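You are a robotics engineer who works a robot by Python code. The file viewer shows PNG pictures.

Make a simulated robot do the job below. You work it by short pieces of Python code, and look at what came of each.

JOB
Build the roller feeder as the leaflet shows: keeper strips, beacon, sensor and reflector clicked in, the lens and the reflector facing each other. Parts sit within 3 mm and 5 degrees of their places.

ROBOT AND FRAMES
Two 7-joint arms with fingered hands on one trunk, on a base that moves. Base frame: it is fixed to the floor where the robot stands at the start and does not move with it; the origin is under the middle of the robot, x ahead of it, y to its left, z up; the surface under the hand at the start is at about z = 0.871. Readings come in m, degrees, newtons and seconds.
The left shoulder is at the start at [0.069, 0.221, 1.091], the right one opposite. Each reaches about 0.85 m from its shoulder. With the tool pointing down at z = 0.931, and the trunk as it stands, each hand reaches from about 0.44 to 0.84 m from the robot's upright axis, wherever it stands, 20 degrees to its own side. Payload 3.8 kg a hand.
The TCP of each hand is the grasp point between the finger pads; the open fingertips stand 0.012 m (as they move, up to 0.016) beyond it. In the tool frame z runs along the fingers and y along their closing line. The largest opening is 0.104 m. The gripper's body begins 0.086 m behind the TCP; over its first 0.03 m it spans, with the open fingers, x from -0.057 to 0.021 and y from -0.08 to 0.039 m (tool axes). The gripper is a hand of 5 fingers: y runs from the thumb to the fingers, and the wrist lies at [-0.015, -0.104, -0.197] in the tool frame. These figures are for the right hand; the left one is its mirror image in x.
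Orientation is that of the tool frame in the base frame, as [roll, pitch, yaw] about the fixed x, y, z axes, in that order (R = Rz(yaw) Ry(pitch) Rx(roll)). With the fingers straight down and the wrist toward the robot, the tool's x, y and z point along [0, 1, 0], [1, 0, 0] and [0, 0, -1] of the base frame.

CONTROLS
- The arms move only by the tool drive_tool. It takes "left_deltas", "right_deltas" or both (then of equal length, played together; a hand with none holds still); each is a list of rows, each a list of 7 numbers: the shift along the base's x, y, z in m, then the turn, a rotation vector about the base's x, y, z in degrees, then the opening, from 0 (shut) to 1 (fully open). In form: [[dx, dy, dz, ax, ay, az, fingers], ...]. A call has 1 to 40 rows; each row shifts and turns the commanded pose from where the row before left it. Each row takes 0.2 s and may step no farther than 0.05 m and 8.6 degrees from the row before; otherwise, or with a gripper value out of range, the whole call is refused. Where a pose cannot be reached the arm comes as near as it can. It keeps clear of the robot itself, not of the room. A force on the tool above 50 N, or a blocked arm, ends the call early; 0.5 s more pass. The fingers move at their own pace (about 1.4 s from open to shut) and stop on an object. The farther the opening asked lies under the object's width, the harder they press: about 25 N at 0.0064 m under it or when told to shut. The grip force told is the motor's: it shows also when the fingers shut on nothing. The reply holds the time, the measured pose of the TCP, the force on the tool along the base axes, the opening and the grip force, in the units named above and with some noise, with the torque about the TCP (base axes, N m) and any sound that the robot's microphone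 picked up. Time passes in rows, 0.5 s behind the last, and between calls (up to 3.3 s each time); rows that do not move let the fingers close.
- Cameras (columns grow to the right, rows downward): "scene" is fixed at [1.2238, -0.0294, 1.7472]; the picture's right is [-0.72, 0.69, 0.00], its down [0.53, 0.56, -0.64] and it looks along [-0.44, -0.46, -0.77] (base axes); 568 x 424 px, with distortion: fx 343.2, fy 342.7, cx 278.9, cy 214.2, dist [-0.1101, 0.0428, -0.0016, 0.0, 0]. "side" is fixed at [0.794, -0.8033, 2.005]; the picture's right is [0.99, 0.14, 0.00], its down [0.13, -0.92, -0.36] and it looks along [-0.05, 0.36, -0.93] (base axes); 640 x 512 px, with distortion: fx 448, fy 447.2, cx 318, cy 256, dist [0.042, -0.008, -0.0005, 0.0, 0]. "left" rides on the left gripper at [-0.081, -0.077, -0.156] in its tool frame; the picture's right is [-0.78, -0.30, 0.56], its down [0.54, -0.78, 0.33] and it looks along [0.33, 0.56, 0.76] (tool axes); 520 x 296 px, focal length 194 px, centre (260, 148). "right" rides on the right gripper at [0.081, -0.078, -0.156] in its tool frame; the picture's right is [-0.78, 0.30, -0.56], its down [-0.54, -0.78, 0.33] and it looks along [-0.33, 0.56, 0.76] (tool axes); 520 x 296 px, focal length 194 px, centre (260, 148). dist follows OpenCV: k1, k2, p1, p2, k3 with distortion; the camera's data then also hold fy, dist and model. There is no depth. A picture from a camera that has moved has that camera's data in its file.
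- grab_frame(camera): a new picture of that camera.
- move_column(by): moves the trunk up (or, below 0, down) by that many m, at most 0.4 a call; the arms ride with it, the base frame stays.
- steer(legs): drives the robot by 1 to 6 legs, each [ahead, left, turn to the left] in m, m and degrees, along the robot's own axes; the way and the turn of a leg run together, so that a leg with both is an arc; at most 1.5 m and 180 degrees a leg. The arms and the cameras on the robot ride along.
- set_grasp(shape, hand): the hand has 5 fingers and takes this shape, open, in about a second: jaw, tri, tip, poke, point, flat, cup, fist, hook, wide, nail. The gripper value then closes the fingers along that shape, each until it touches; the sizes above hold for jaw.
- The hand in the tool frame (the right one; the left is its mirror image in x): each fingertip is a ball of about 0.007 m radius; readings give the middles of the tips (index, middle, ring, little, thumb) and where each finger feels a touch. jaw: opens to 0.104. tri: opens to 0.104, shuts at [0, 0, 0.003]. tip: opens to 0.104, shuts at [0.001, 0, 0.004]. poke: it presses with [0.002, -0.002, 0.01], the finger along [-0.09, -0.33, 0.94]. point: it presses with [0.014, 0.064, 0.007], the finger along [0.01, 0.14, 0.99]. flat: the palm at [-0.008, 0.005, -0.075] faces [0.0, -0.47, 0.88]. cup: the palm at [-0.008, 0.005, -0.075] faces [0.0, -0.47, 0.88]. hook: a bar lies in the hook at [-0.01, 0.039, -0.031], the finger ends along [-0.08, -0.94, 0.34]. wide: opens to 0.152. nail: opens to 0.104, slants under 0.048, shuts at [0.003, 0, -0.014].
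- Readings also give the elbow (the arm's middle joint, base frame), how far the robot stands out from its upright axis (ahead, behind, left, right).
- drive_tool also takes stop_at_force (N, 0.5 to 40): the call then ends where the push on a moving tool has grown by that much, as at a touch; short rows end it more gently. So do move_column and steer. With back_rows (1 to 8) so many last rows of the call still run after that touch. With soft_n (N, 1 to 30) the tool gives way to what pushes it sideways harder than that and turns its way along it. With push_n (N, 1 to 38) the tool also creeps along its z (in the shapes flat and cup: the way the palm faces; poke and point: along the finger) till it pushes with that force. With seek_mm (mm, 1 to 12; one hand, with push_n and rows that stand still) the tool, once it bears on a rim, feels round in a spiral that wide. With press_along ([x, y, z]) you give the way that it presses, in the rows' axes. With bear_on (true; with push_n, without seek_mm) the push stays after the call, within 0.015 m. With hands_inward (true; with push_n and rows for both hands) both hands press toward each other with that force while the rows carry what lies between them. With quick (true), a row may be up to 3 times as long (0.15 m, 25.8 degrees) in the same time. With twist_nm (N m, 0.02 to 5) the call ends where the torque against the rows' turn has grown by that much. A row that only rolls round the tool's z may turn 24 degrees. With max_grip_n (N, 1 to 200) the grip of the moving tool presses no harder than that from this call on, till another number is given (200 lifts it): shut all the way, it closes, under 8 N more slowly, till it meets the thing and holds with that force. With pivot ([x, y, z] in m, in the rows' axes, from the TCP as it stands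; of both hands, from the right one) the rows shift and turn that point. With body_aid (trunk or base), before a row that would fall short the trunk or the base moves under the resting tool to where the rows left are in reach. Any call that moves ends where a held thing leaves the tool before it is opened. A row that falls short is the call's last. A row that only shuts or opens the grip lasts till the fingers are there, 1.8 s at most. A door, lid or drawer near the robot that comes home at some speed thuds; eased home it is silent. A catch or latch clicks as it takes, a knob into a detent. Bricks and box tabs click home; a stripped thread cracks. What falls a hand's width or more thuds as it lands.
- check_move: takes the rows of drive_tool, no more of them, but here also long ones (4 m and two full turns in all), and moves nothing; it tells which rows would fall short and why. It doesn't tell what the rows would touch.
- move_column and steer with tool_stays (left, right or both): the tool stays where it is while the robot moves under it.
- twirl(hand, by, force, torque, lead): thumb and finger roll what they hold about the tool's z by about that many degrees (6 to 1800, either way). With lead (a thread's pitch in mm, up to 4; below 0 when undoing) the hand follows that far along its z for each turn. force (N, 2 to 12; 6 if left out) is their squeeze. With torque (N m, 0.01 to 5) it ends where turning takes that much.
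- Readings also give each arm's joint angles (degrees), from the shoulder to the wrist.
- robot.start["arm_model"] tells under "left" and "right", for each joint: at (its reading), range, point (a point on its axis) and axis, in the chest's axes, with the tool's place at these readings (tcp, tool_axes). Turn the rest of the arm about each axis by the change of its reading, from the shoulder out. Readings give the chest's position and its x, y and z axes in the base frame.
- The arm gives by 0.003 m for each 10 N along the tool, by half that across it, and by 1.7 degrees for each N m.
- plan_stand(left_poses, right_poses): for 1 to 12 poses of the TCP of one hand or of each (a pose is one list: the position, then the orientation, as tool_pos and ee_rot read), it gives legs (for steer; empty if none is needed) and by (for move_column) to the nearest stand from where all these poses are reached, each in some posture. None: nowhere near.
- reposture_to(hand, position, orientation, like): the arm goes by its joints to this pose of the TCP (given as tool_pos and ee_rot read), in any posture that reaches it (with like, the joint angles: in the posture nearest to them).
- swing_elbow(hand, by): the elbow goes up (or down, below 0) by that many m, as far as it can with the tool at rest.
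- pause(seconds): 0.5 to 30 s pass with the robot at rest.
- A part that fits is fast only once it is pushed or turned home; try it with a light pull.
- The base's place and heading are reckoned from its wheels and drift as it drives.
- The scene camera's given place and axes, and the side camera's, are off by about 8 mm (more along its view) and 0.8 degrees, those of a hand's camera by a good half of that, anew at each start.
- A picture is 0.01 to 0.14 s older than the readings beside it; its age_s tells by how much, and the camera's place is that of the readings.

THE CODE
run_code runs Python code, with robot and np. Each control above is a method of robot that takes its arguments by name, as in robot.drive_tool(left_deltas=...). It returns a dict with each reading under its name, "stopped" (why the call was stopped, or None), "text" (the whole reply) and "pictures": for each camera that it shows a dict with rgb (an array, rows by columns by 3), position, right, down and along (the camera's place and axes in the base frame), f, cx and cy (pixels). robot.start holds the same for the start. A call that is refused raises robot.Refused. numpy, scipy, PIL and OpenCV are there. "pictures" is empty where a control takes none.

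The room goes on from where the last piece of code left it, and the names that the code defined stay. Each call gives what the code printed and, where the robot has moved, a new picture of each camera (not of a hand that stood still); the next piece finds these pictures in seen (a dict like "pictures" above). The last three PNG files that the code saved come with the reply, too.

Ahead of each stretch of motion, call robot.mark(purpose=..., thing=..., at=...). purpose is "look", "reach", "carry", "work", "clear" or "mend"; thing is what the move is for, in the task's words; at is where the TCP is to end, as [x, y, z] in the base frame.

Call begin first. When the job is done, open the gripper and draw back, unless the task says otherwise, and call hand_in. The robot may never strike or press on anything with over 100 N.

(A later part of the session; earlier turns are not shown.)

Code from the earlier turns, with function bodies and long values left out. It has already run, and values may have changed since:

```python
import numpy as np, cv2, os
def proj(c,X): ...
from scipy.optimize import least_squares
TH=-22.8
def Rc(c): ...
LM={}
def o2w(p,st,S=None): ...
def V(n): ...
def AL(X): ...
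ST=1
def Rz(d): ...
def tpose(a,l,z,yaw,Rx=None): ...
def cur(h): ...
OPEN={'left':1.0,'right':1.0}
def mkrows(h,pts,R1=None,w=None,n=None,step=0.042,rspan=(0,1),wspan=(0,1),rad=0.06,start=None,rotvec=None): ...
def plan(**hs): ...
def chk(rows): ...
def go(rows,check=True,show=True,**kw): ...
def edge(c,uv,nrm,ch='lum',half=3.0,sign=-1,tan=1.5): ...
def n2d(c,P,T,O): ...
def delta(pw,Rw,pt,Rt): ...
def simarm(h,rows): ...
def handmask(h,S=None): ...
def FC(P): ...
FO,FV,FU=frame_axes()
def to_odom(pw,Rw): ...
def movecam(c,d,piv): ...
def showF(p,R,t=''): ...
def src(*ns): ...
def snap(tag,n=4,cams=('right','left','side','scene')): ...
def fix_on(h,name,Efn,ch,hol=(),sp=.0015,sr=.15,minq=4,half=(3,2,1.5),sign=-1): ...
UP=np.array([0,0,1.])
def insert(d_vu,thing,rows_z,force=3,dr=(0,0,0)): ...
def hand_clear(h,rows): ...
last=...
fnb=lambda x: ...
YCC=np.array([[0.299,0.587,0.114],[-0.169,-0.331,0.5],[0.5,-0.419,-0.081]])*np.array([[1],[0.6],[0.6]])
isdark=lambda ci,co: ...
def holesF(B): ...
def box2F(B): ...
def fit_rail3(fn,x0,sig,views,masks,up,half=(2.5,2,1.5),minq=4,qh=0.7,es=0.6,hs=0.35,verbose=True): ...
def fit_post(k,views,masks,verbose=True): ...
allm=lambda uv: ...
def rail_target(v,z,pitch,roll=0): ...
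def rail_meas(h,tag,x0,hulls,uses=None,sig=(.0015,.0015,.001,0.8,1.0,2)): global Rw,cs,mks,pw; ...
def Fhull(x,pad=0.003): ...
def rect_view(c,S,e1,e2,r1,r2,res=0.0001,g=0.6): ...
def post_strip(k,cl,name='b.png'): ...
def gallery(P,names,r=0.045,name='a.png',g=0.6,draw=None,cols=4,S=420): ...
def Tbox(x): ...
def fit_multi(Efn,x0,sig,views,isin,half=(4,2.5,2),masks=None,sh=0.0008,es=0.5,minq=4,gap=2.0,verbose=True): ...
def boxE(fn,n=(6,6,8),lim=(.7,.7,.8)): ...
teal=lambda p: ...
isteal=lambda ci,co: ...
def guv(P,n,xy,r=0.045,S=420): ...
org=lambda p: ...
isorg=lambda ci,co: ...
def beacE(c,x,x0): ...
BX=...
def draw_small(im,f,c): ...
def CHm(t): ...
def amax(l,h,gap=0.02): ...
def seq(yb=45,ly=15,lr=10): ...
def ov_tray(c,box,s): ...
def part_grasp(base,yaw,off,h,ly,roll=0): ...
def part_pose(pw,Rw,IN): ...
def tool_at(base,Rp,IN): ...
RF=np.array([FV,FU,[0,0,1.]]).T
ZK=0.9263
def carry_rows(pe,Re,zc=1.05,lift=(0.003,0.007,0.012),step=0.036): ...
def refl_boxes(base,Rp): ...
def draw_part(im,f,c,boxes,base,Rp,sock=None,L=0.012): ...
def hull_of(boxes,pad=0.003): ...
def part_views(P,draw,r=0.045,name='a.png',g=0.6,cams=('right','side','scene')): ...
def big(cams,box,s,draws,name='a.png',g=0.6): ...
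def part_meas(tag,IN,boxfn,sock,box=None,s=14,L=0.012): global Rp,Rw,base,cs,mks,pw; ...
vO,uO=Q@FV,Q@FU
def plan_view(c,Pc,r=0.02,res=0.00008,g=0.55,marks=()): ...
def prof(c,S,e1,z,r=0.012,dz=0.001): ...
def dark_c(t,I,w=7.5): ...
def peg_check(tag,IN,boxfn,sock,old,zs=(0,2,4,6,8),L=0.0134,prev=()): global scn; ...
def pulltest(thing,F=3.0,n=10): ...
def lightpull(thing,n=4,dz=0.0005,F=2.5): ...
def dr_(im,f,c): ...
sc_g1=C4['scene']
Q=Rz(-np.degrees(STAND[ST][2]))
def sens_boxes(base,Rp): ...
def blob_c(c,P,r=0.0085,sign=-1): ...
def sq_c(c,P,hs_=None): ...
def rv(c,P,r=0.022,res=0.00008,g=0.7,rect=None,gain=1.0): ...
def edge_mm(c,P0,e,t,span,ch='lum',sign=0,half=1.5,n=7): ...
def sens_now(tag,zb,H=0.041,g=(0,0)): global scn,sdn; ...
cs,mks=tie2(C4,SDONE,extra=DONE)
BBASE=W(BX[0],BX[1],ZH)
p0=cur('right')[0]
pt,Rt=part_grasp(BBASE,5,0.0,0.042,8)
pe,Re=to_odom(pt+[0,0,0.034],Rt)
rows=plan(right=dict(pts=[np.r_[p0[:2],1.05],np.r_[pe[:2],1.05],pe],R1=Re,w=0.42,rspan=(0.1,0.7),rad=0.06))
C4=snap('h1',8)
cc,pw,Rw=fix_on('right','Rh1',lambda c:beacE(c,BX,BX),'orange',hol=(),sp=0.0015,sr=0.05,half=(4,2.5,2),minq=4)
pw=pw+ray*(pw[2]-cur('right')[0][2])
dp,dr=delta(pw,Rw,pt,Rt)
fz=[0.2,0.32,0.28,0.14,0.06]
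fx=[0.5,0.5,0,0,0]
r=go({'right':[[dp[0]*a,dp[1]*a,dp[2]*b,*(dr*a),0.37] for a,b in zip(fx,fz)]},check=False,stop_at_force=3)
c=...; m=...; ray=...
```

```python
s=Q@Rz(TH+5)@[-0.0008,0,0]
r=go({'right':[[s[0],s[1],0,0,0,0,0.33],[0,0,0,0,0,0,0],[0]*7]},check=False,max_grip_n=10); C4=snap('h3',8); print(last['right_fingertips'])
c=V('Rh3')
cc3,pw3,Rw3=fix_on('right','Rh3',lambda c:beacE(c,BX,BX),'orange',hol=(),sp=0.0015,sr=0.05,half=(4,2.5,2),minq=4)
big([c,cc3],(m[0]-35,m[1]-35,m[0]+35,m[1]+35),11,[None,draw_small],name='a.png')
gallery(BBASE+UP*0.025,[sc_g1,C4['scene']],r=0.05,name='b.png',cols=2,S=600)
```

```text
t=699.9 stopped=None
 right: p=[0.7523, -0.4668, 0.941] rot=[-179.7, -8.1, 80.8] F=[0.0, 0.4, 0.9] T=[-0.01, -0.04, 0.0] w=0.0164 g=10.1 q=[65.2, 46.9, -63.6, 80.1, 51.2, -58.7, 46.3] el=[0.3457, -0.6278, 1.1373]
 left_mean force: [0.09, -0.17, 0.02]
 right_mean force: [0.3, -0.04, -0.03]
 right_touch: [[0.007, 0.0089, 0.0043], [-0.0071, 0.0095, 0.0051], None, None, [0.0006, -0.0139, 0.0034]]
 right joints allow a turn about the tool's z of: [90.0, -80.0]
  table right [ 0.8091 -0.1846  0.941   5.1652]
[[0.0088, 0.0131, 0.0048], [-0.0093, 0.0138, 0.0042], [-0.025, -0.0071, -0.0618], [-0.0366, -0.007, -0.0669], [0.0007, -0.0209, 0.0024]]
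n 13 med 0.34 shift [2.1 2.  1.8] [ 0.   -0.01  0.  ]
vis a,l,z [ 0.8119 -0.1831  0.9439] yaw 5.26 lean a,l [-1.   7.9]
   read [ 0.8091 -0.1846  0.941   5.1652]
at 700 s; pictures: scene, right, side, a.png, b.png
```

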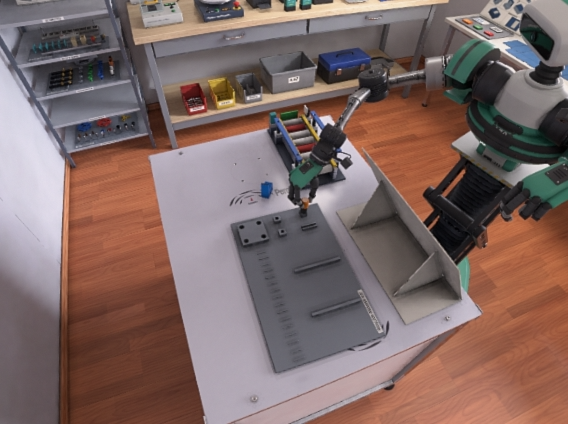

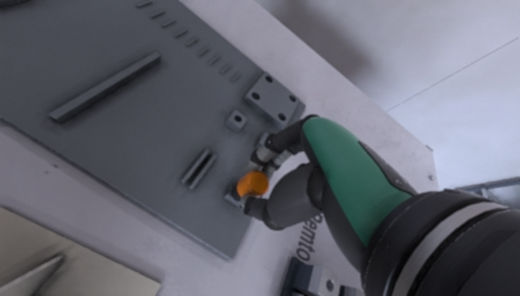

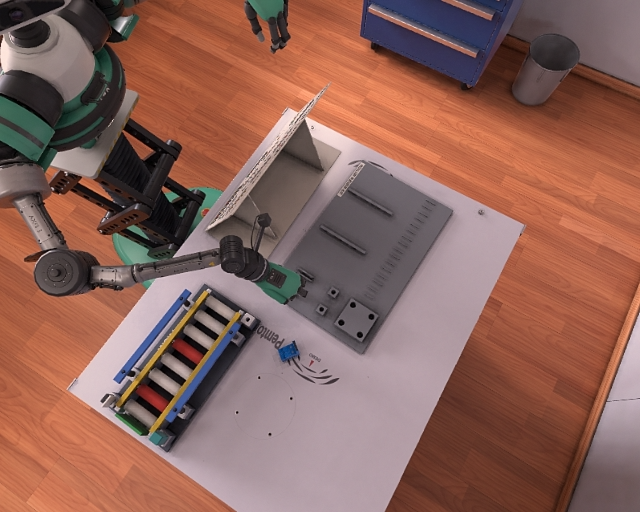

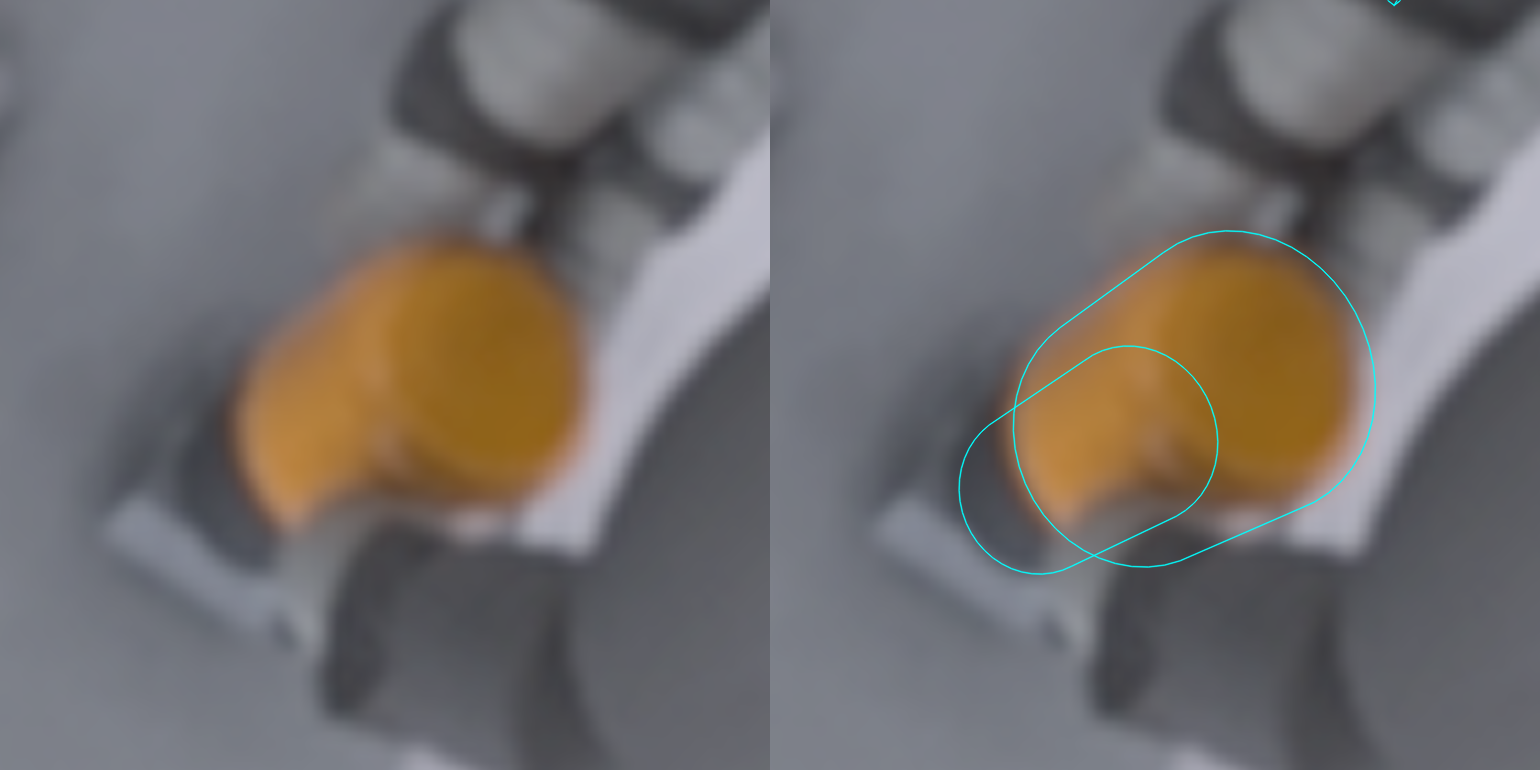

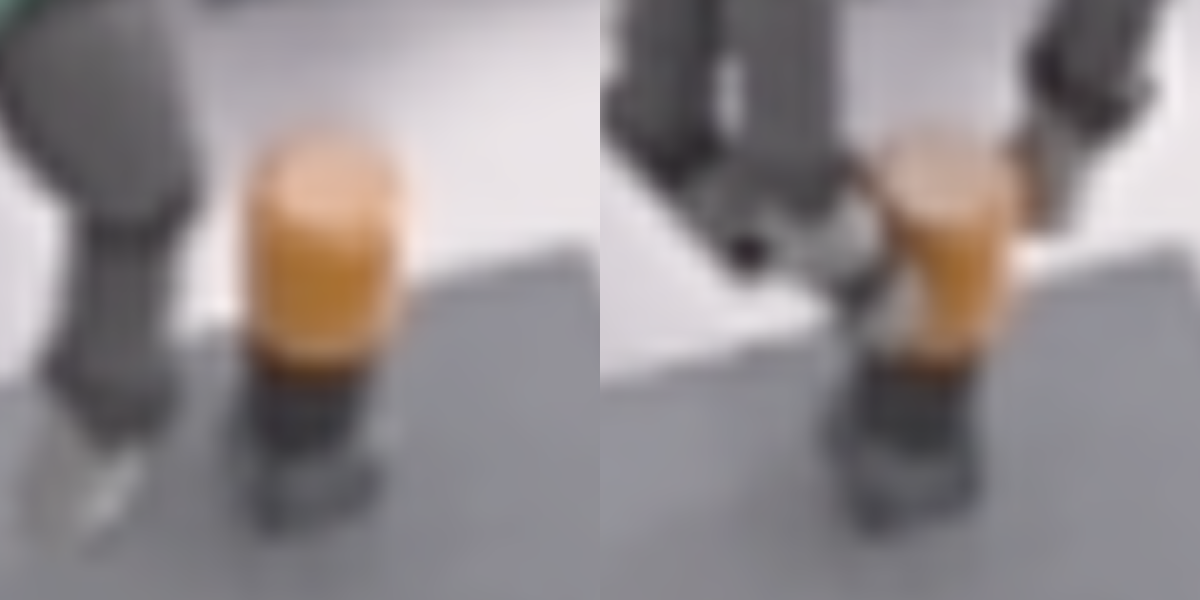

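```python
upt=Rw3.T@UP; upt=upt+np.array([0,-np.radians(2.0),0]); upt/=np.linalg.norm(upt)
e0=np.array([0,1.,0]); e0-=upt*(e0@upt); e0/=np.linalg.norm(e0)
BIN=(np.array([0,-0.002,0.0037])-upt*0.043,np.array([e0,np.cross(upt,e0),upt]).T); print(BIN[0]*1e3,(Rw3.T@(BBASE-pw3))*1e3)
def beac_boxes(base,Rp): return [(base+Rp@[0,0,0.014],Rp,np.array([.009,.009,.014])),(base+Rp@[0,0,0.0407],Rp,np.array([.012,.012,.0128]))]
SB=LM['beac']; print(FC(SB))
ptw,Rtw=tool_at(np.r_[SB[:2],ZK+0.022],Rz(TH+2),BIN); pe,Re=to_odom(ptw,Rtw); showF(ptw,Rtw)
rows=carry_rows(pe,Re,zc=1.018,step=0.03); p0=cur('right')[0]; print(AL(o2w(p0+np.cumsum(rows[:,:3],0),ST)).round(3)); simarm('right',rows); hand_clear('right',rows); print(chk({'right':rows}))
C0=snap('h3b',8,cams=('scene','side'))
gallery(SB,[C0['scene'],C0['side'],'Rh3'],r=0.035,name='a.png',cols=3,S=520,draw=lambda im,f,c:draw_part(im,f,c,[],SB,RF,'beac',0.0001))
```

```text
[-5.9719 -0.2923 46.249 ] [-8.1146 -0.6679 48.7064]
[0.074  0.16   0.9263]
 v,u,z-top [ 76.2 159.6  66.6] yaw 3.78 lean v,u [-2.77  7.8 ]
[[ 0.809 -0.185  0.944]
 [ 0.809 -0.185  0.951]
 [ 0.809 -0.185  0.963]
 [ 0.809 -0.185  0.971]
 [ 0.809 -0.185  0.989]
 [ 0.804 -0.199  1.01 ]
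 [ 0.796 -0.224  1.017]
 [ 0.788 -0.249  1.018]
 [ 0.779 -0.275  1.017]
 [ 0.771 -0.3    1.014]
 [ 0.767 -0.311  1.002]
 [ 0.767 -0.311  0.995]]
 sim right elbow end [ 0.392 -0.531  1.178] min z 1.138 leaflet dist elbow 0.337 forearm 0.095 q [ 63.  69. -58.  95.  64. -61.  41.]
 hand-leaflet [0.07, 0.07, 0.07, 0.07, 0.07, 0.08, 0.08, 0.08, 0.09, 0.1, 0.11, 0.1]
12 rows: every row is in reach
True
at 700 s; pictures: scene, side, a.png
```

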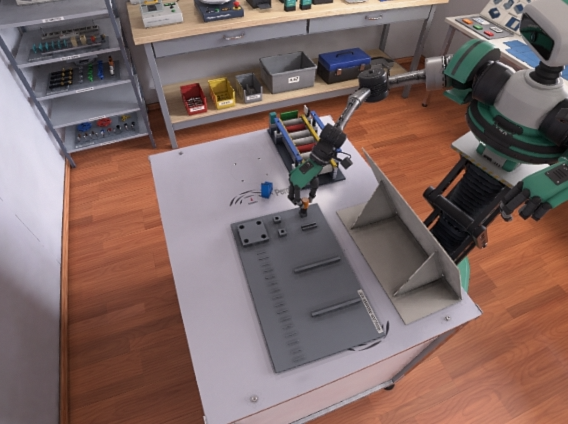

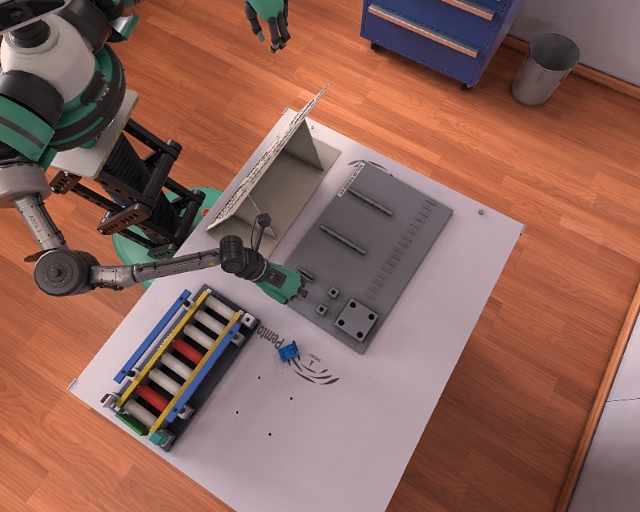

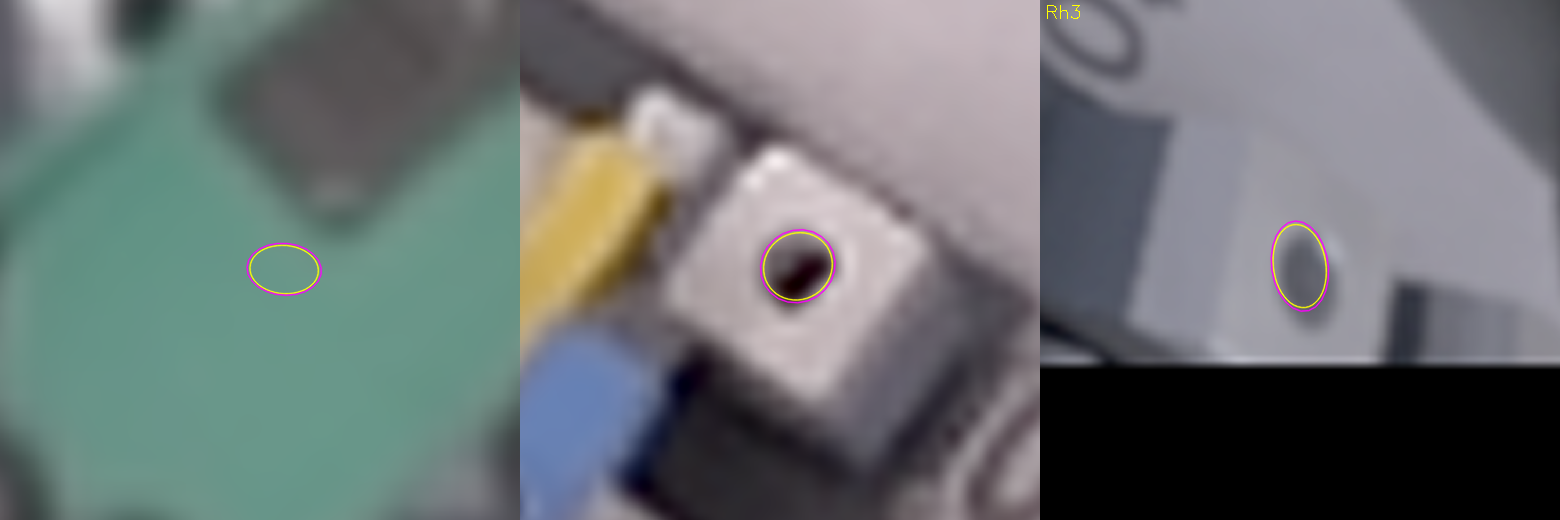

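```python
sc_b=scn
robot.mark(purpose="carry",thing="beacon",at=(pe-[0,0,0.022]).tolist())
r=go({'right':rows}); print(last['right_fingertips'])
peg_check('h4',BIN,beac_boxes,'beac',sc_b,zs=(0,3,6,9,12,15,18))
```

```text
12 rows: every row is in reach
t=702.7 stopped=None
 right: p=[0.6812, -0.5802, 0.9942] rot=[-177.8, -8.2, 77.3] F=[0.2, -0.6, -0.1] T=[0.01, 0.0, 0.01] w=0.0165 g=9.8 q=[62.2, 69.2, -57.8, 94.3, 64.2, -60.8, 41.2] el=[0.2651, -0.6975, 1.1774]
 right_touch: [[0.0071, 0.0094, 0.0041], [-0.0073, 0.0095, 0.0035], None, None, [-0.0001, -0.0157, 0.0031]]
 right joints allow a turn about the tool's z of: [130.0, -100.0]
  table right [ 0.7682 -0.3121  0.9942  1.9369]
[[0.0088, 0.0131, 0.0048], [-0.0093, 0.0138, 0.0042], [-0.025, -0.0047, -0.065], [-0.0365, -0.0045, -0.0712], [0.0007, -0.0209, 0.0024]]
right n [4, 35] med 0.21 shift [ 1.3 -0.3  0.5] [-0.01 -0.04 -0.03]
side n [0, 40] med 0.58 shift [ 1.  -0.  -0.6] [-0.02 -0.04 -0.  ]
scene n [0, 6] med 0.43 shift [ 1.4  0.  -0.7] [-0.   -0.04  0.03]
vis v,u,z-top [ 78.1 157.9  66.9] yaw 3.67 lean v,u [-2.7   7.96]
read v,u,z-top [ 77.5 158.9  65.9] yaw 3.71 lean v,u [-2.68  8.02]
base [ 2.  -1.6 22.3] tip [ 2.  -1.5  8.9] rot [ 0.16 -0.06  3.67] [[0.0088, 0.0131, 0.0048], [-0.0093, 0.0138, 0.0042]] [0.0007, -0.0209, 0.0024]
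e1 [-0.91  0.42] socket -0.05 [(0, -0.18, 9.6, 62.0), (3, -0.52, 8.9, 48.0), (6, -0.78, 8.6, 40.0), (9, -0.93, 8.4, 35.0), (12, -0.98, 8.9, 30.0), (15, -1.05, 10.1, 29.0), (18, -2.56, 15.2, 29.0)]
at 703 s; pictures: scene, right, side, a.png, b.png, c.png
```

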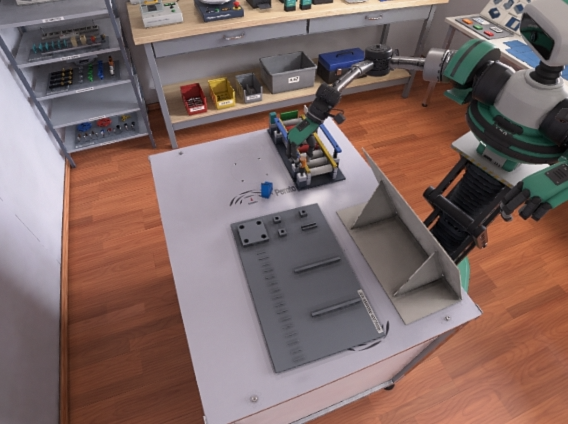

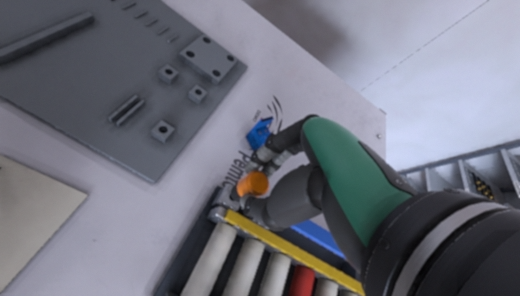

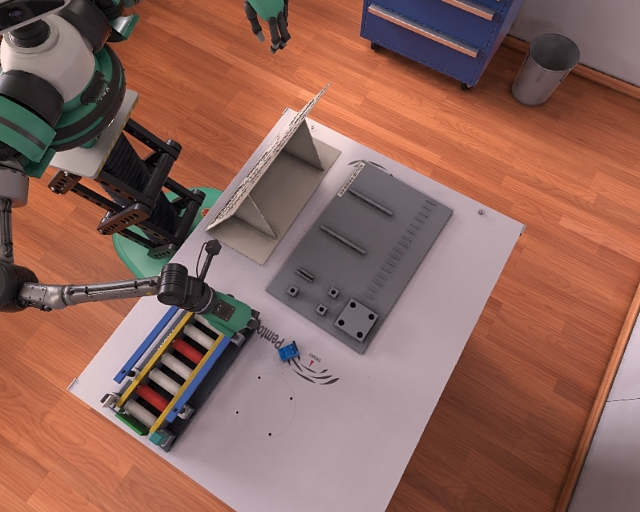

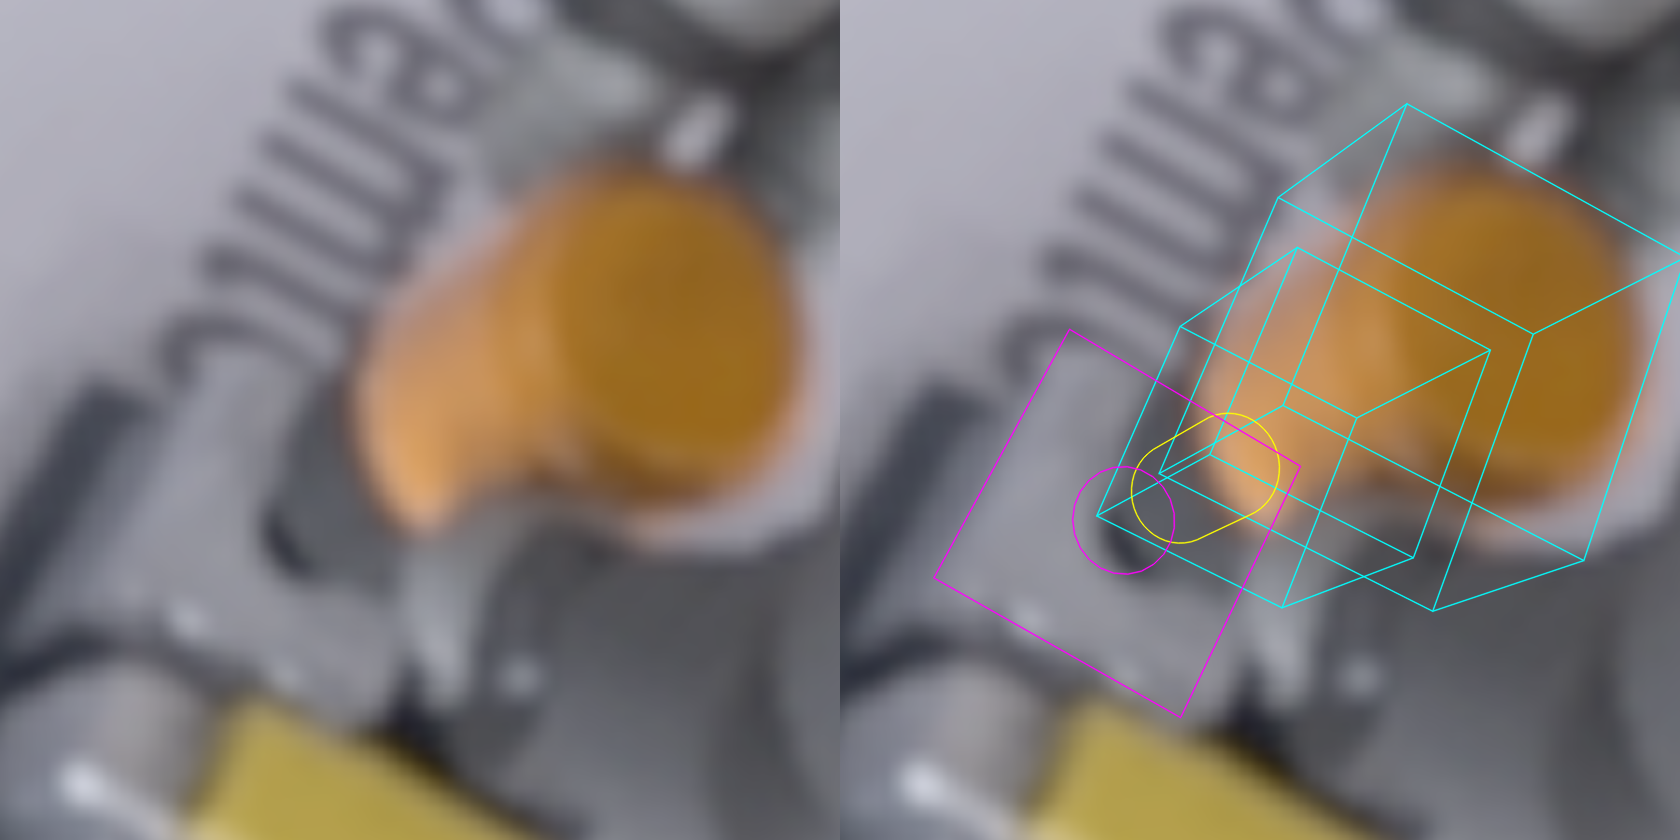

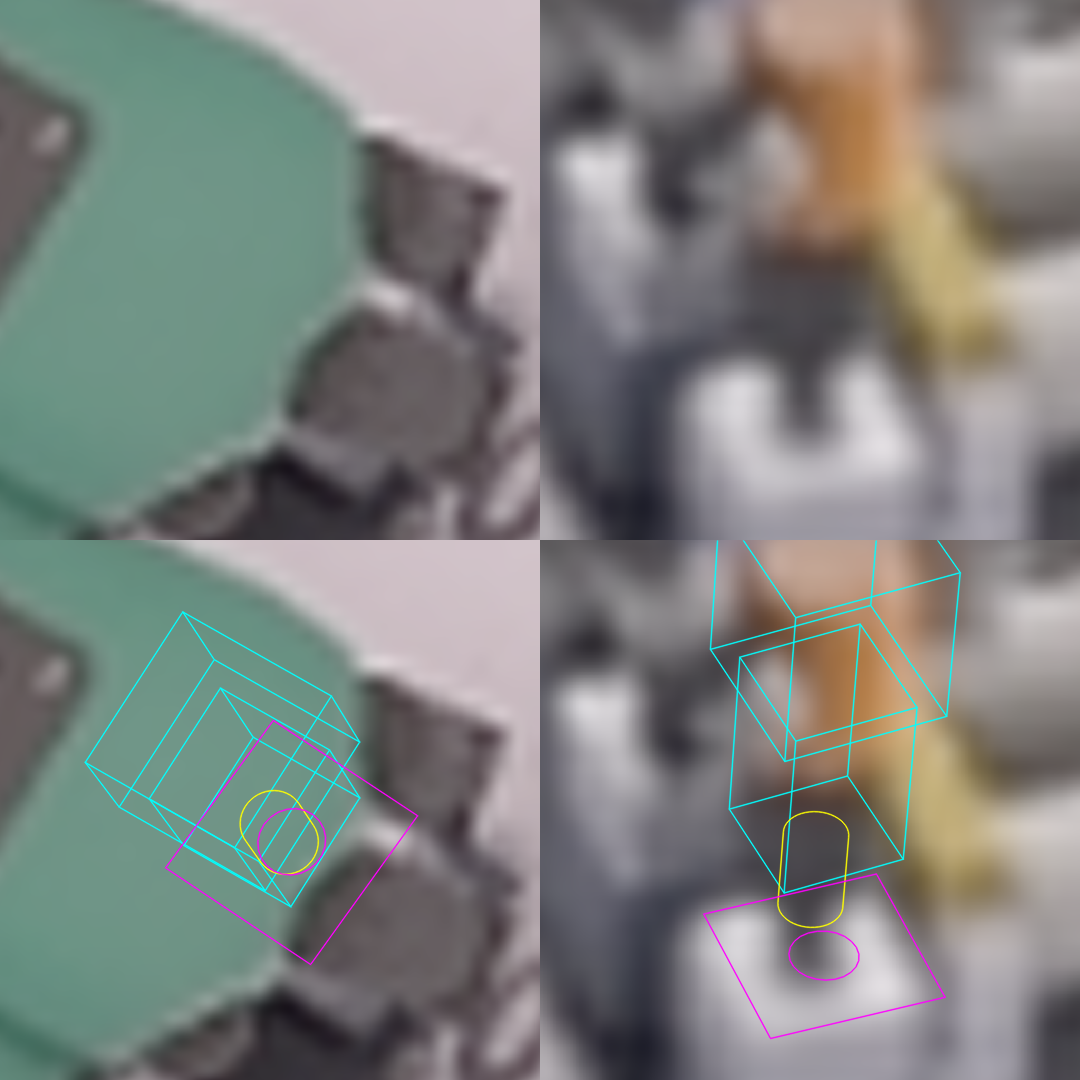

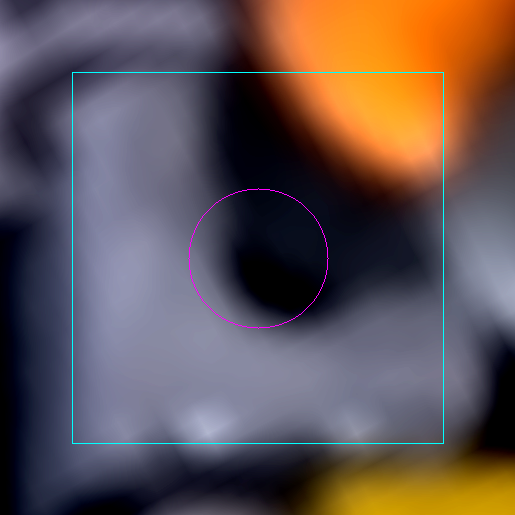

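```python
def arc_fit(c,C,r0,angs,ch='lum',sign=1,half=2.5,fixr=None,minq=2,it=3):
    "centre (mm along FV,FU from C) and radius of a level circle from its edge at the angles (deg from +v toward +u)"
    a=np.radians(angs); O=np.outer(np.cos(a),FV)+np.outer(np.sin(a),FU); T=np.cross(UP,O); x=np.array([0,0,r0*1e3])
    for i in range(it):
        P=C+(x[0]*FV+x[1]*FU+x[2]*O)*1e-3; uv,nr=n2d(c,P,T,O); off,q=edge(c,uv,nr,ch,half if i==0 else 1.5,sign,tan=0.6); k=((proj(c,P+1e-3*O)-uv)*nr).sum(1); ok=q>minq; d=off/k
        s=least_squares(lambda y:np.r_[((y[0]*np.cos(a)+y[1]*np.sin(a)+y[2]-d)/0.3)[ok],(x[2]+y[2]-r0*1e3)/(fixr or 5),y[:2]/5],np.zeros(3),loss='cauchy'); x=x+s.x
    return x.round(2),int(ok.sum()),np.abs(s.fun).mean().round(2)
def draw_circ(im,f,c,C,x,col):
    t=np.linspace(0,2*np.pi,60); P=C+(x[0]*FV+x[1]*FU+x[2]*(np.outer(np.cos(t),FV)+np.outer(np.sin(t),FU)))*1e-3; cv2.polylines(im,[np.round(f(proj(c,P))*8).astype(np.int32)],True,col,1,cv2.LINE_AA,3)
c=cs['right']; cp=(FC(c['position'])-FC(SB))*1e3; print('cam',cp.round(1)); lat=np.array([-cp[1],cp[0]]); lat=lat/np.linalg.norm(lat)*np.sign(lat[0]); print('lat',lat)
zb=0.0215
H_=arc_fit(c,SB-FU*0.0026,0.0049,np.arange(100,191,10),fixr=0.2); print('hole',H_)
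St=arc_fit(c,SB+UP*zb+FV*0.001-FU*0.002,0.010,np.r_[np.arange(60,111,8),np.arange(170,206,7)],fixr=1); print('stem',St)
Ob=arc_fit(c,SB+UP*(zb+0.028)+FV*0.001-FU*0.002,0.013,np.arange(75,170,8),ch='red',sign=-1,fixr=0.4); print('orange bottom',Ob)
Tp=arc_fit(c,SB+UP*(zb+0.0535)+FV*0.001-FU*0.002,0.0125,np.r_[np.arange(-125,50,10)],ch='blue',sign=1,fixr=1); print('top',Tp)
for e,sg,sp,nm in((FU,-1,(-.011,-.003),'left'),(-FU,-1,(-.012,-.007),'right'),(-FV,-1,(.003,.009),'front')):
    print(nm,np.round(edge_mm(c,SB+e*0.013-FU*0.0022,e,FV if abs(e@FU)>.5 else FU,sp,sign=sg,half=2.5),2))
def dd(im,f,c):
    draw_circ(im,f,c,SB-FU*0.0026,H_[0],(255,0,255)); draw_circ(im,f,c,SB+UP*zb+FV*0.001-FU*0.002,St[0],(0,255,255)); draw_circ(im,f,c,SB+UP*(zb+.028)+FV*0.001-FU*0.002,Ob[0],(0,255,0)); draw_circ(im,f,c,SB+UP*(zb+.0535)+FV*0.001-FU*0.002,Tp[0],(255,255,255))
m=np.round(proj(c,SB+UP*0.035)[0]).astype(int); big([c,c],(m[0]-32,m[1]-30,m[0]+30,m[1]+30),13,[None,dd],name='a.png',g=0.7)
```

```text
cam [-73.9  50.5 246. ]
lat [0.5643 0.8256]
hole (array([0.38, 0.06, 4.94]), 10, np.float64(0.18))
stem (array([ 0.88, -0.92, 10.79]), 12, np.float64(0.41))
orange bottom (array([ 0.51, -0.8 , 12.76]), 12, np.float64(0.25))
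top (array([ 0.52, -0.57, 12.  ]), 18, np.float64(0.56))
left [ 2.16 14.1 ]
right [ 0.9  24.54]
front [ 0.53 25.61]
at 703 s; pictures: a.png
```

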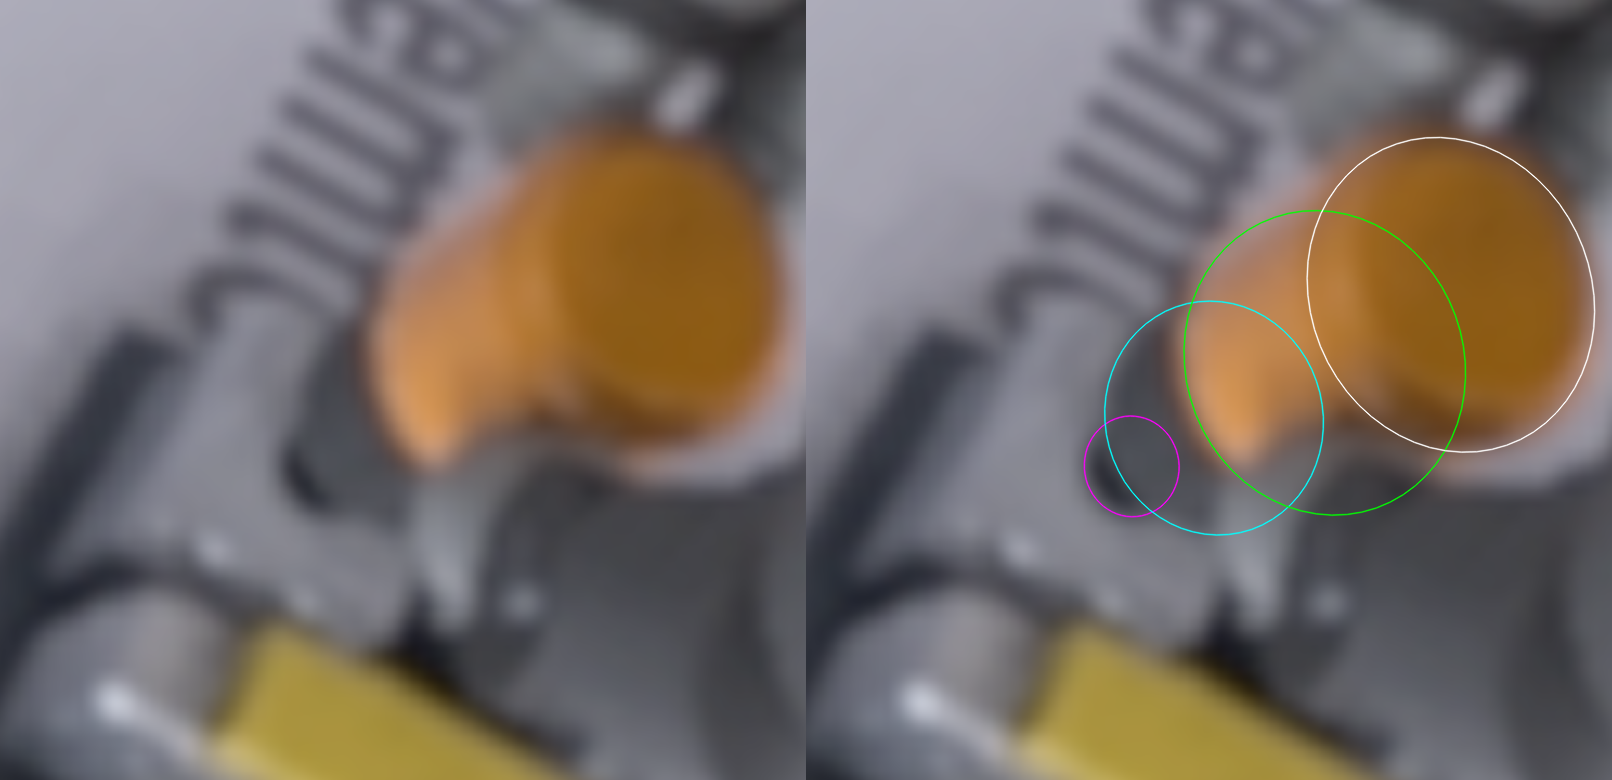

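```python
cH4=cs['right']; OFF4=np.array([1.0,0.05,zb*1e3])
def track(c0,c1,excl=()):
    "camera shift from picture c0 (tied) to picture c1, by features on the table, tray and frame"
    g=lambda c:np.clip(cv2.resize((c['f32']@YCC[0]).astype(np.float32),None,fx=3,fy=3,interpolation=cv2.INTER_CUBIC),0,255).astype(np.uint8)
    g0,g1=g(c0),g(c1); p=cv2.goodFeaturesToTrack(g0,400,0.01,14,blockSize=9)[:,0]; uv=(p+0.5)/3-0.5
    ok=handmask('right')(uv)&(uv[:,0]<262)&(uv[:,0]>40)&(uv[:,1]>40)&(uv[:,1]<290)&(np.hypot(uv[:,0]-250,uv[:,1]-188)>26); p=p[ok]; uv=uv[ok]
    q,st,er=cv2.calcOpticalFlowPyrLK(g0,g1,p.astype(np.float32),None,winSize=(27,27),maxLevel=3); uv1=(q+0.5)/3-0.5
    d=((uv[:,0]-c0['cx'])/c0['f'])[:,None]*c0['right']+((uv[:,1]-c0['cy'])/c0['f'])[:,None]*c0['down']+c0['along']; at=lambda z:c0['position']+d*((z-c0['position'][2])/d[:,2])[:,None]
    Pf=at(0.925); F_=np.array([FC(x) for x in Pf]); inf=(np.abs(F_[:,0])<0.09)&(np.abs(F_[:,1])<0.176); Pt=AL(at(0.885)); intr=(Pt[:,0]>0.77)&(Pt[:,0]<1.05)&(Pt[:,1]>-0.225)
    P=np.where(inf[:,None],Pf,np.where(intr[:,None],at(0.888),at(0.871))); ok=(st[:,0]==1)&(d[:,2]<-0.45)&(AL(P)[:,0]<1.1)&((AL(P)[:,0]>0.74)|inf); P,uv1,uv=P[ok],uv1[ok],uv[ok]
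    e0=proj(c0,P)-uv
    s=least_squares(lambda z:np.r_[((proj(movecam(c0,z*1e-3,c0['position']),P)-e0-uv1)/0.1).ravel(),z[3:]/4],np.zeros(6),loss='cauchy')
    print('track n',len(P),'med px',(np.median(np.abs(s.fun))*0.1).round(3),'rot',np.degrees(s.x[3:]*1e-3).round(2)); return movecam(c0,s.x*1e-3,c0['position'])
def beac_now(tag):
    global scn
    C4=snap(tag,8,cams=('right','scene')); scn=C4['scene']; c1=track(cH4,C4['right'])
    B0=SB+np.array([FV,FU,UP]).T@(np.array([1.6,-2.8,OFF4[2]])*1e-3); loc=Rc(cH4).T@(B0-UP*0.0134-cH4['position']); T1=c1['position']+Rc(c1)@loc
    d=(FC(T1)-FC(B0-UP*0.0134))*1e3; print('tip moved',d.round(2),'-> tip',(OFF4+d-[0,0,13.4]).round(2))
    dd_=SB-scn['position']; dd_[2]=0; dd_/=np.linalg.norm(dd_); e1=np.cross(dd_,UP)
    print('scene e1',[(z,)+tuple(map(float,dark_c(*prof(scn,SB,e1,z/1e3)))) for z in(0,2,4,6,8)]); return OFF4+d-[0,0,13.4]
s=-vO*0.0010-uO*0.0001
r=go({'right':[[s[0]*a,s[1]*a,-z,0,0,0,0] for a,z in((.6,.0025),(.4,.0022),(0,.001))]},check=False,stop_at_force=3)
tp=beac_now('h5')
```

```text
t=703.7 stopped=None
 right: p=[0.68, -0.5805, 0.9886] rot=[-177.8, -8.2, 77.2] F=[-0.1, -0.7, 0.1] T=[0.01, -0.01, 0.01] w=0.0165 g=9.9 q=[61.6, 69.3, -58.0, 94.4, 63.8, -60.2, 41.5] el=[0.2608, -0.7007, 1.178]
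 right_touch: [[0.0069, 0.0088, 0.004], [-0.0076, 0.0098, 0.0043], None, None, [0.0001, -0.0157, 0.0027]]
 right joints allow a turn about the tool's z of: [130.0, -100.0]
  table right [ 0.7672 -0.3127  0.9886  1.8369]
track n 101 med px 0.129 rot [-0.02 -0.02 -0.03]
tip moved [-0.85 -0.43 -5.63] -> tip [ 0.15 -0.38  2.47]
scene e1 [(0, -0.39, 10.1, 42.0), (2, -0.58, 10.0, 33.0), (4, -0.71, 10.0, 27.0), (6, -0.81, 10.4, 25.0), (8, -0.82, 10.8, 25.0)]
at 704 s; pictures: scene, right, side
```

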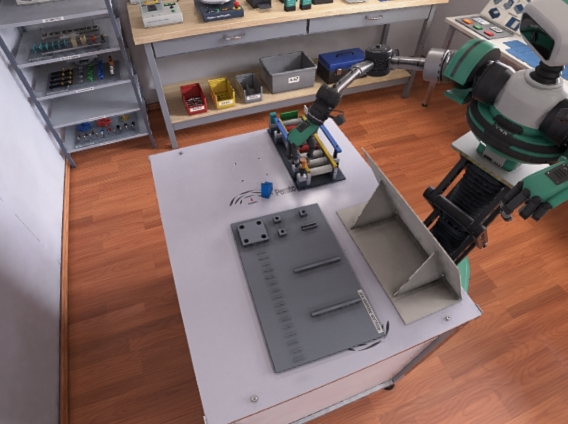

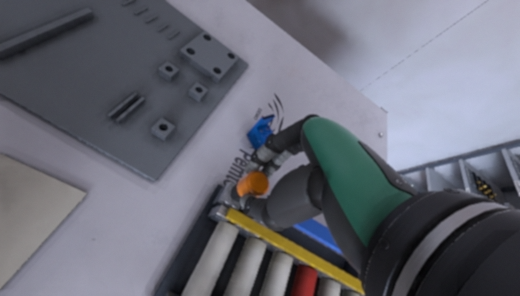

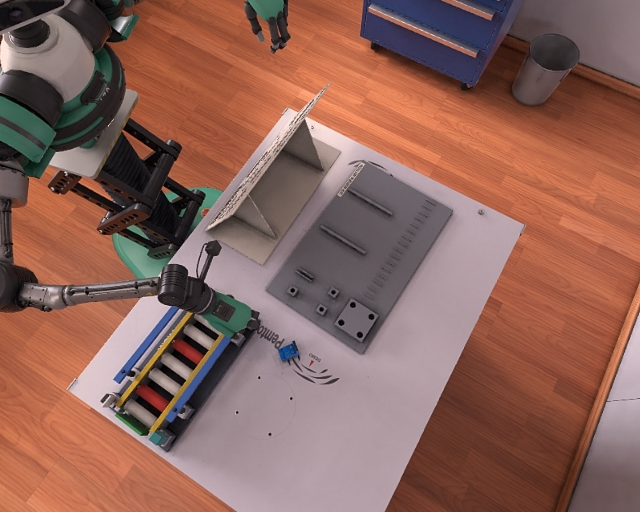

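```python
dz=insert((-0.0005,0.0006),'beacon',[0.0005,0.001,0.0015,0.002,0.002,0.002,0.002,0.002,0.002,0.0015],force=3)
tp=beac_now('h6')
```

```text
t=706.6 stopped=stopped in row 11 (right hand): the force on the tool changed by as much as was asked; the commanded pose now lies on the row's line, as far along as the tool got
 right: p=[0.6784, -0.5801, 0.9736] rot=[-177.8, -8.2, 77.3] F=[-0.4, -0.8, 0.3] T=[-0.01, -0.03, 0.0] w=0.0165 g=9.9 q=[60.1, 69.1, -58.4, 94.2, 62.8, -58.5, 42.1] el=[0.2616, -0.6966, 1.1723]
 right_touch: [[0.0072, 0.0096, 0.0035], [-0.0075, 0.0099, 0.0044], None, None, [0.0002, -0.0153, 0.0031]]
 right joints allow a turn about the tool's z of: [130.0, -100.0]
 heard: snap
 stopped in row 11 (right hand): the force on the tool changed by as much as was asked; the commanded pose now lies on the row's line, as far along as the tool got
  table right [ 0.7655 -0.3127  0.9736  1.9369]
down 0.015 [0.0091, 0.0129, 0.0041] [0.0007, -0.0209, 0.0024]
track n 102 med px 0.208 rot [-0.06 -0.12 -0.03]
tip moved [ -1.87   0.21 -20.93] -> tip [ -0.87   0.26 -12.83]
scene e1 [(0, -0.49, 17.6, 30.0), (2, -0.53, 17.9, 30.0), (4, -0.65, 17.8, 31.0), (6, -0.78, 17.6, 30.0), (8, -0.87, 17.2, 30.0)]
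at 707 s; pictures: scene, right, side
```

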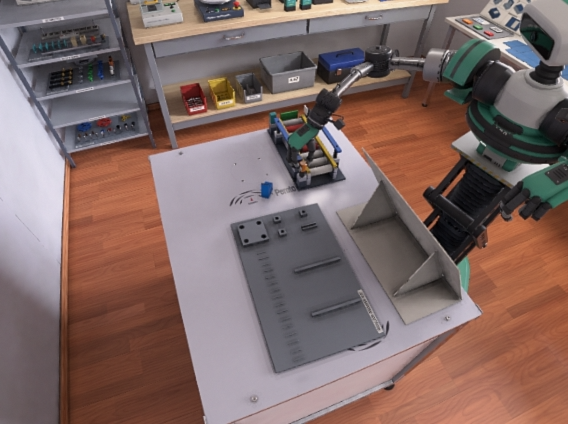

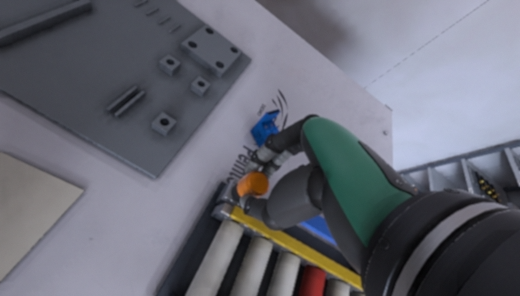

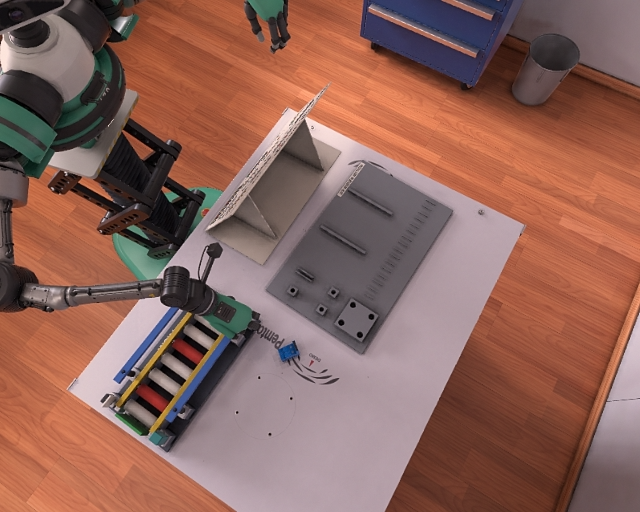

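```python
z0=cur('right')[0][2]
robot.mark(purpose="work",thing="beacon (press it home)",at=(cur('right')[0]-[0,0,0.001]).tolist())
r=go({'right':[[0,0,-0.001,0,0,0,0]]*8},check=False,stop_at_force=10,max_grip_n=14); print('down',z0-cur('right')[0][2])
f0=max(last['right_wrist_force'][2],0); n=int(round((f0*0.85+1.8)/0.5)); print(f0,n)
r=lightpull('beacon',n=n,dz=0.0005,F=f0+5.5)
```

```text
t=708.9 stopped=stopped in row 8 (right hand): the force on the tool changed by as much as was asked; the commanded pose now lies on the row's line, as far along as the tool got
 right: p=[0.6785, -0.58, 0.9732] rot=[-178.0, -8.2, 77.3] F=[-0.3, -0.2, 3.1] T=[-0.01, 0.0, 0.0] w=0.0161 g=13.7 q=[59.7, 69.2, -58.2, 94.3, 62.6, -58.0, 42.2] el=[0.2621, -0.7005, 1.168]
 right_touch: [[0.0077, 0.0085, 0.0039], [-0.0067, 0.0095, 0.0042], None, None, [0.0, -0.0159, 0.0034]]
 right joints allow a turn about the tool's z of: [130.0, -100.0]
 stopped in row 8 (right hand): the force on the tool changed by as much as was asked; the commanded pose now lies on the row's line, as far along as the tool got
  table right [ 0.7656 -0.3126  0.9732  1.9083]
down 0.00040000000000006697
3.1 9
t=711.4 stopped=None
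 right: p=[0.6784, -0.5801, 0.9741] rot=[-177.9, -8.3, 77.2] F=[-1.1, 0.2, -6.9] T=[-0.01, -0.01, 0.01] w=0.0157 g=14.1 q=[59.8, 69.3, -58.1, 94.6, 62.6, -58.2, 42.3] el=[0.2593, -0.7009, 1.1737]
 left_mean force: [0.09, 0.12, -0.08]
 right_mean force: [-1.38, 0.26, -5.98]
 right_touch: [[0.007, 0.0087, 0.0042], [-0.0068, 0.0103, 0.0033], None, None, [0.0006, -0.0151, 0.003]]
 right joints allow a turn about the tool's z of: [130.0, -100.0]
  table right [ 0.7655 -0.3127  0.9741  1.8262]
rose 0.0009 [[0.0088, 0.0131, 0.004], [-0.0093, 0.0135, 0.0042]] [0.0007, -0.0209, 0.0024]
at 711 s; pictures: scene, side
```

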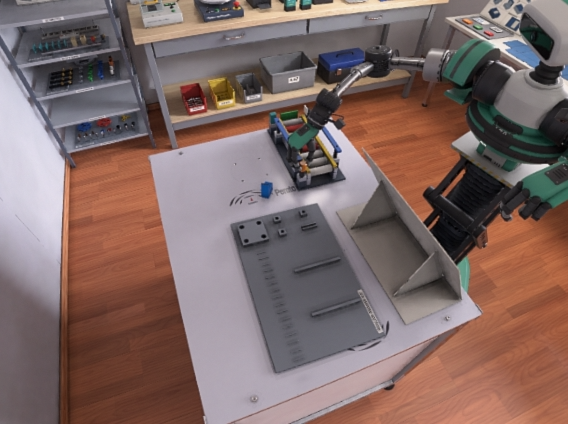

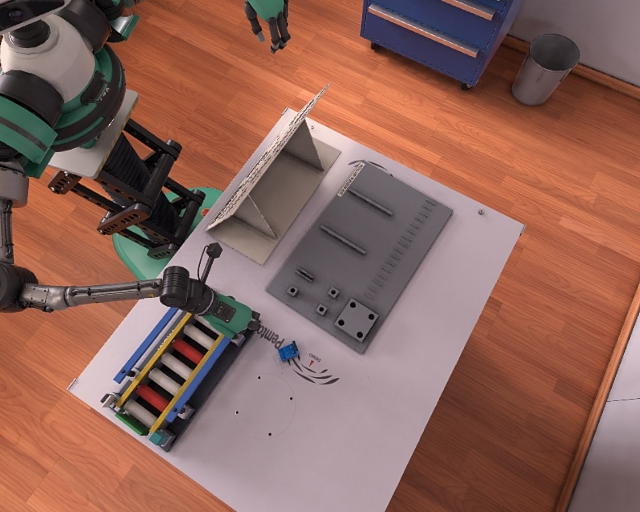

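```python
p0,R0=cur('right'); w=0.38; up=(0.004,0.010,0.018); p1=p0+[0,0,sum(up)]
pe,Re=tpose(0.57,-0.55,1.19,2); OPEN['right']=w
rr=mkrows('right',pts=[p1+[0,0,0.09],pe],R1=Re,w=1.0,rspan=(0.2,0.9),wspan=(0.2,0.9),rad=0.07,start=(p1,R0))
rr=np.vstack([[[0,0,0,0,0,0,w]],[[0,0,z,0,0,0,w] for z in up],rr]); ll=np.zeros_like(rr); ll[:,6]=np.clip(OPEN['left']+(rr[:,6]-w)/(1-w)*(1-OPEN['left']),0,1); ll[0,6]=OPEN['left']
print(AL(o2w(p0+np.cumsum(rr[:,:3],0),ST)).round(3),rr[:,6].round(2),ll[:,6].round(2)); simarm('right',rr); hand_clear('right',rr); print(chk({'right':rr,'left':ll}))
```

```text
[[ 0.766 -0.313  0.974]
 [ 0.766 -0.313  0.978]
 [ 0.766 -0.313  0.988]
 [ 0.766 -0.313  1.006]
 [ 0.766 -0.313  1.017]
 [ 0.765 -0.313  1.044]
 [ 0.758 -0.322  1.082]
 [ 0.738 -0.346  1.107]
 [ 0.715 -0.374  1.121]
 [ 0.69  -0.404  1.132]
 [ 0.666 -0.433  1.144]
 [ 0.642 -0.463  1.156]
 [ 0.618 -0.492  1.167]
 [ 0.593 -0.522  1.179]
 [ 0.577 -0.542  1.187]
 [ 0.57  -0.55   1.19 ]] [0.38 0.38 0.38 0.38 0.38 0.38 0.38 0.44 0.53 0.63 0.75 0.85 0.94 1.   1.   1.  ] [0.26 0.26 0.26 0.26 0.26 0.26 0.26 0.33 0.44 0.56 0.7  0.82 0.93 1.   1.   1.  ]
 sim right elbow end [ 0.153 -0.587  1.287] min z 1.174 leaflet dist elbow 0.451 forearm 0.205 q [ 77. 123. -54. 112. 103. -70.   7.]
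 hand-leaflet [0.1, 0.1, 0.1, 0.11, 0.11, 0.13, 0.16, 0.19, 0.21, 0.24, 0.27, 0.3, 0.33, 0.36, 0.38, 0.39]
16 rows: every row is in reach
True
at 711 s; pictures: scene, side
```

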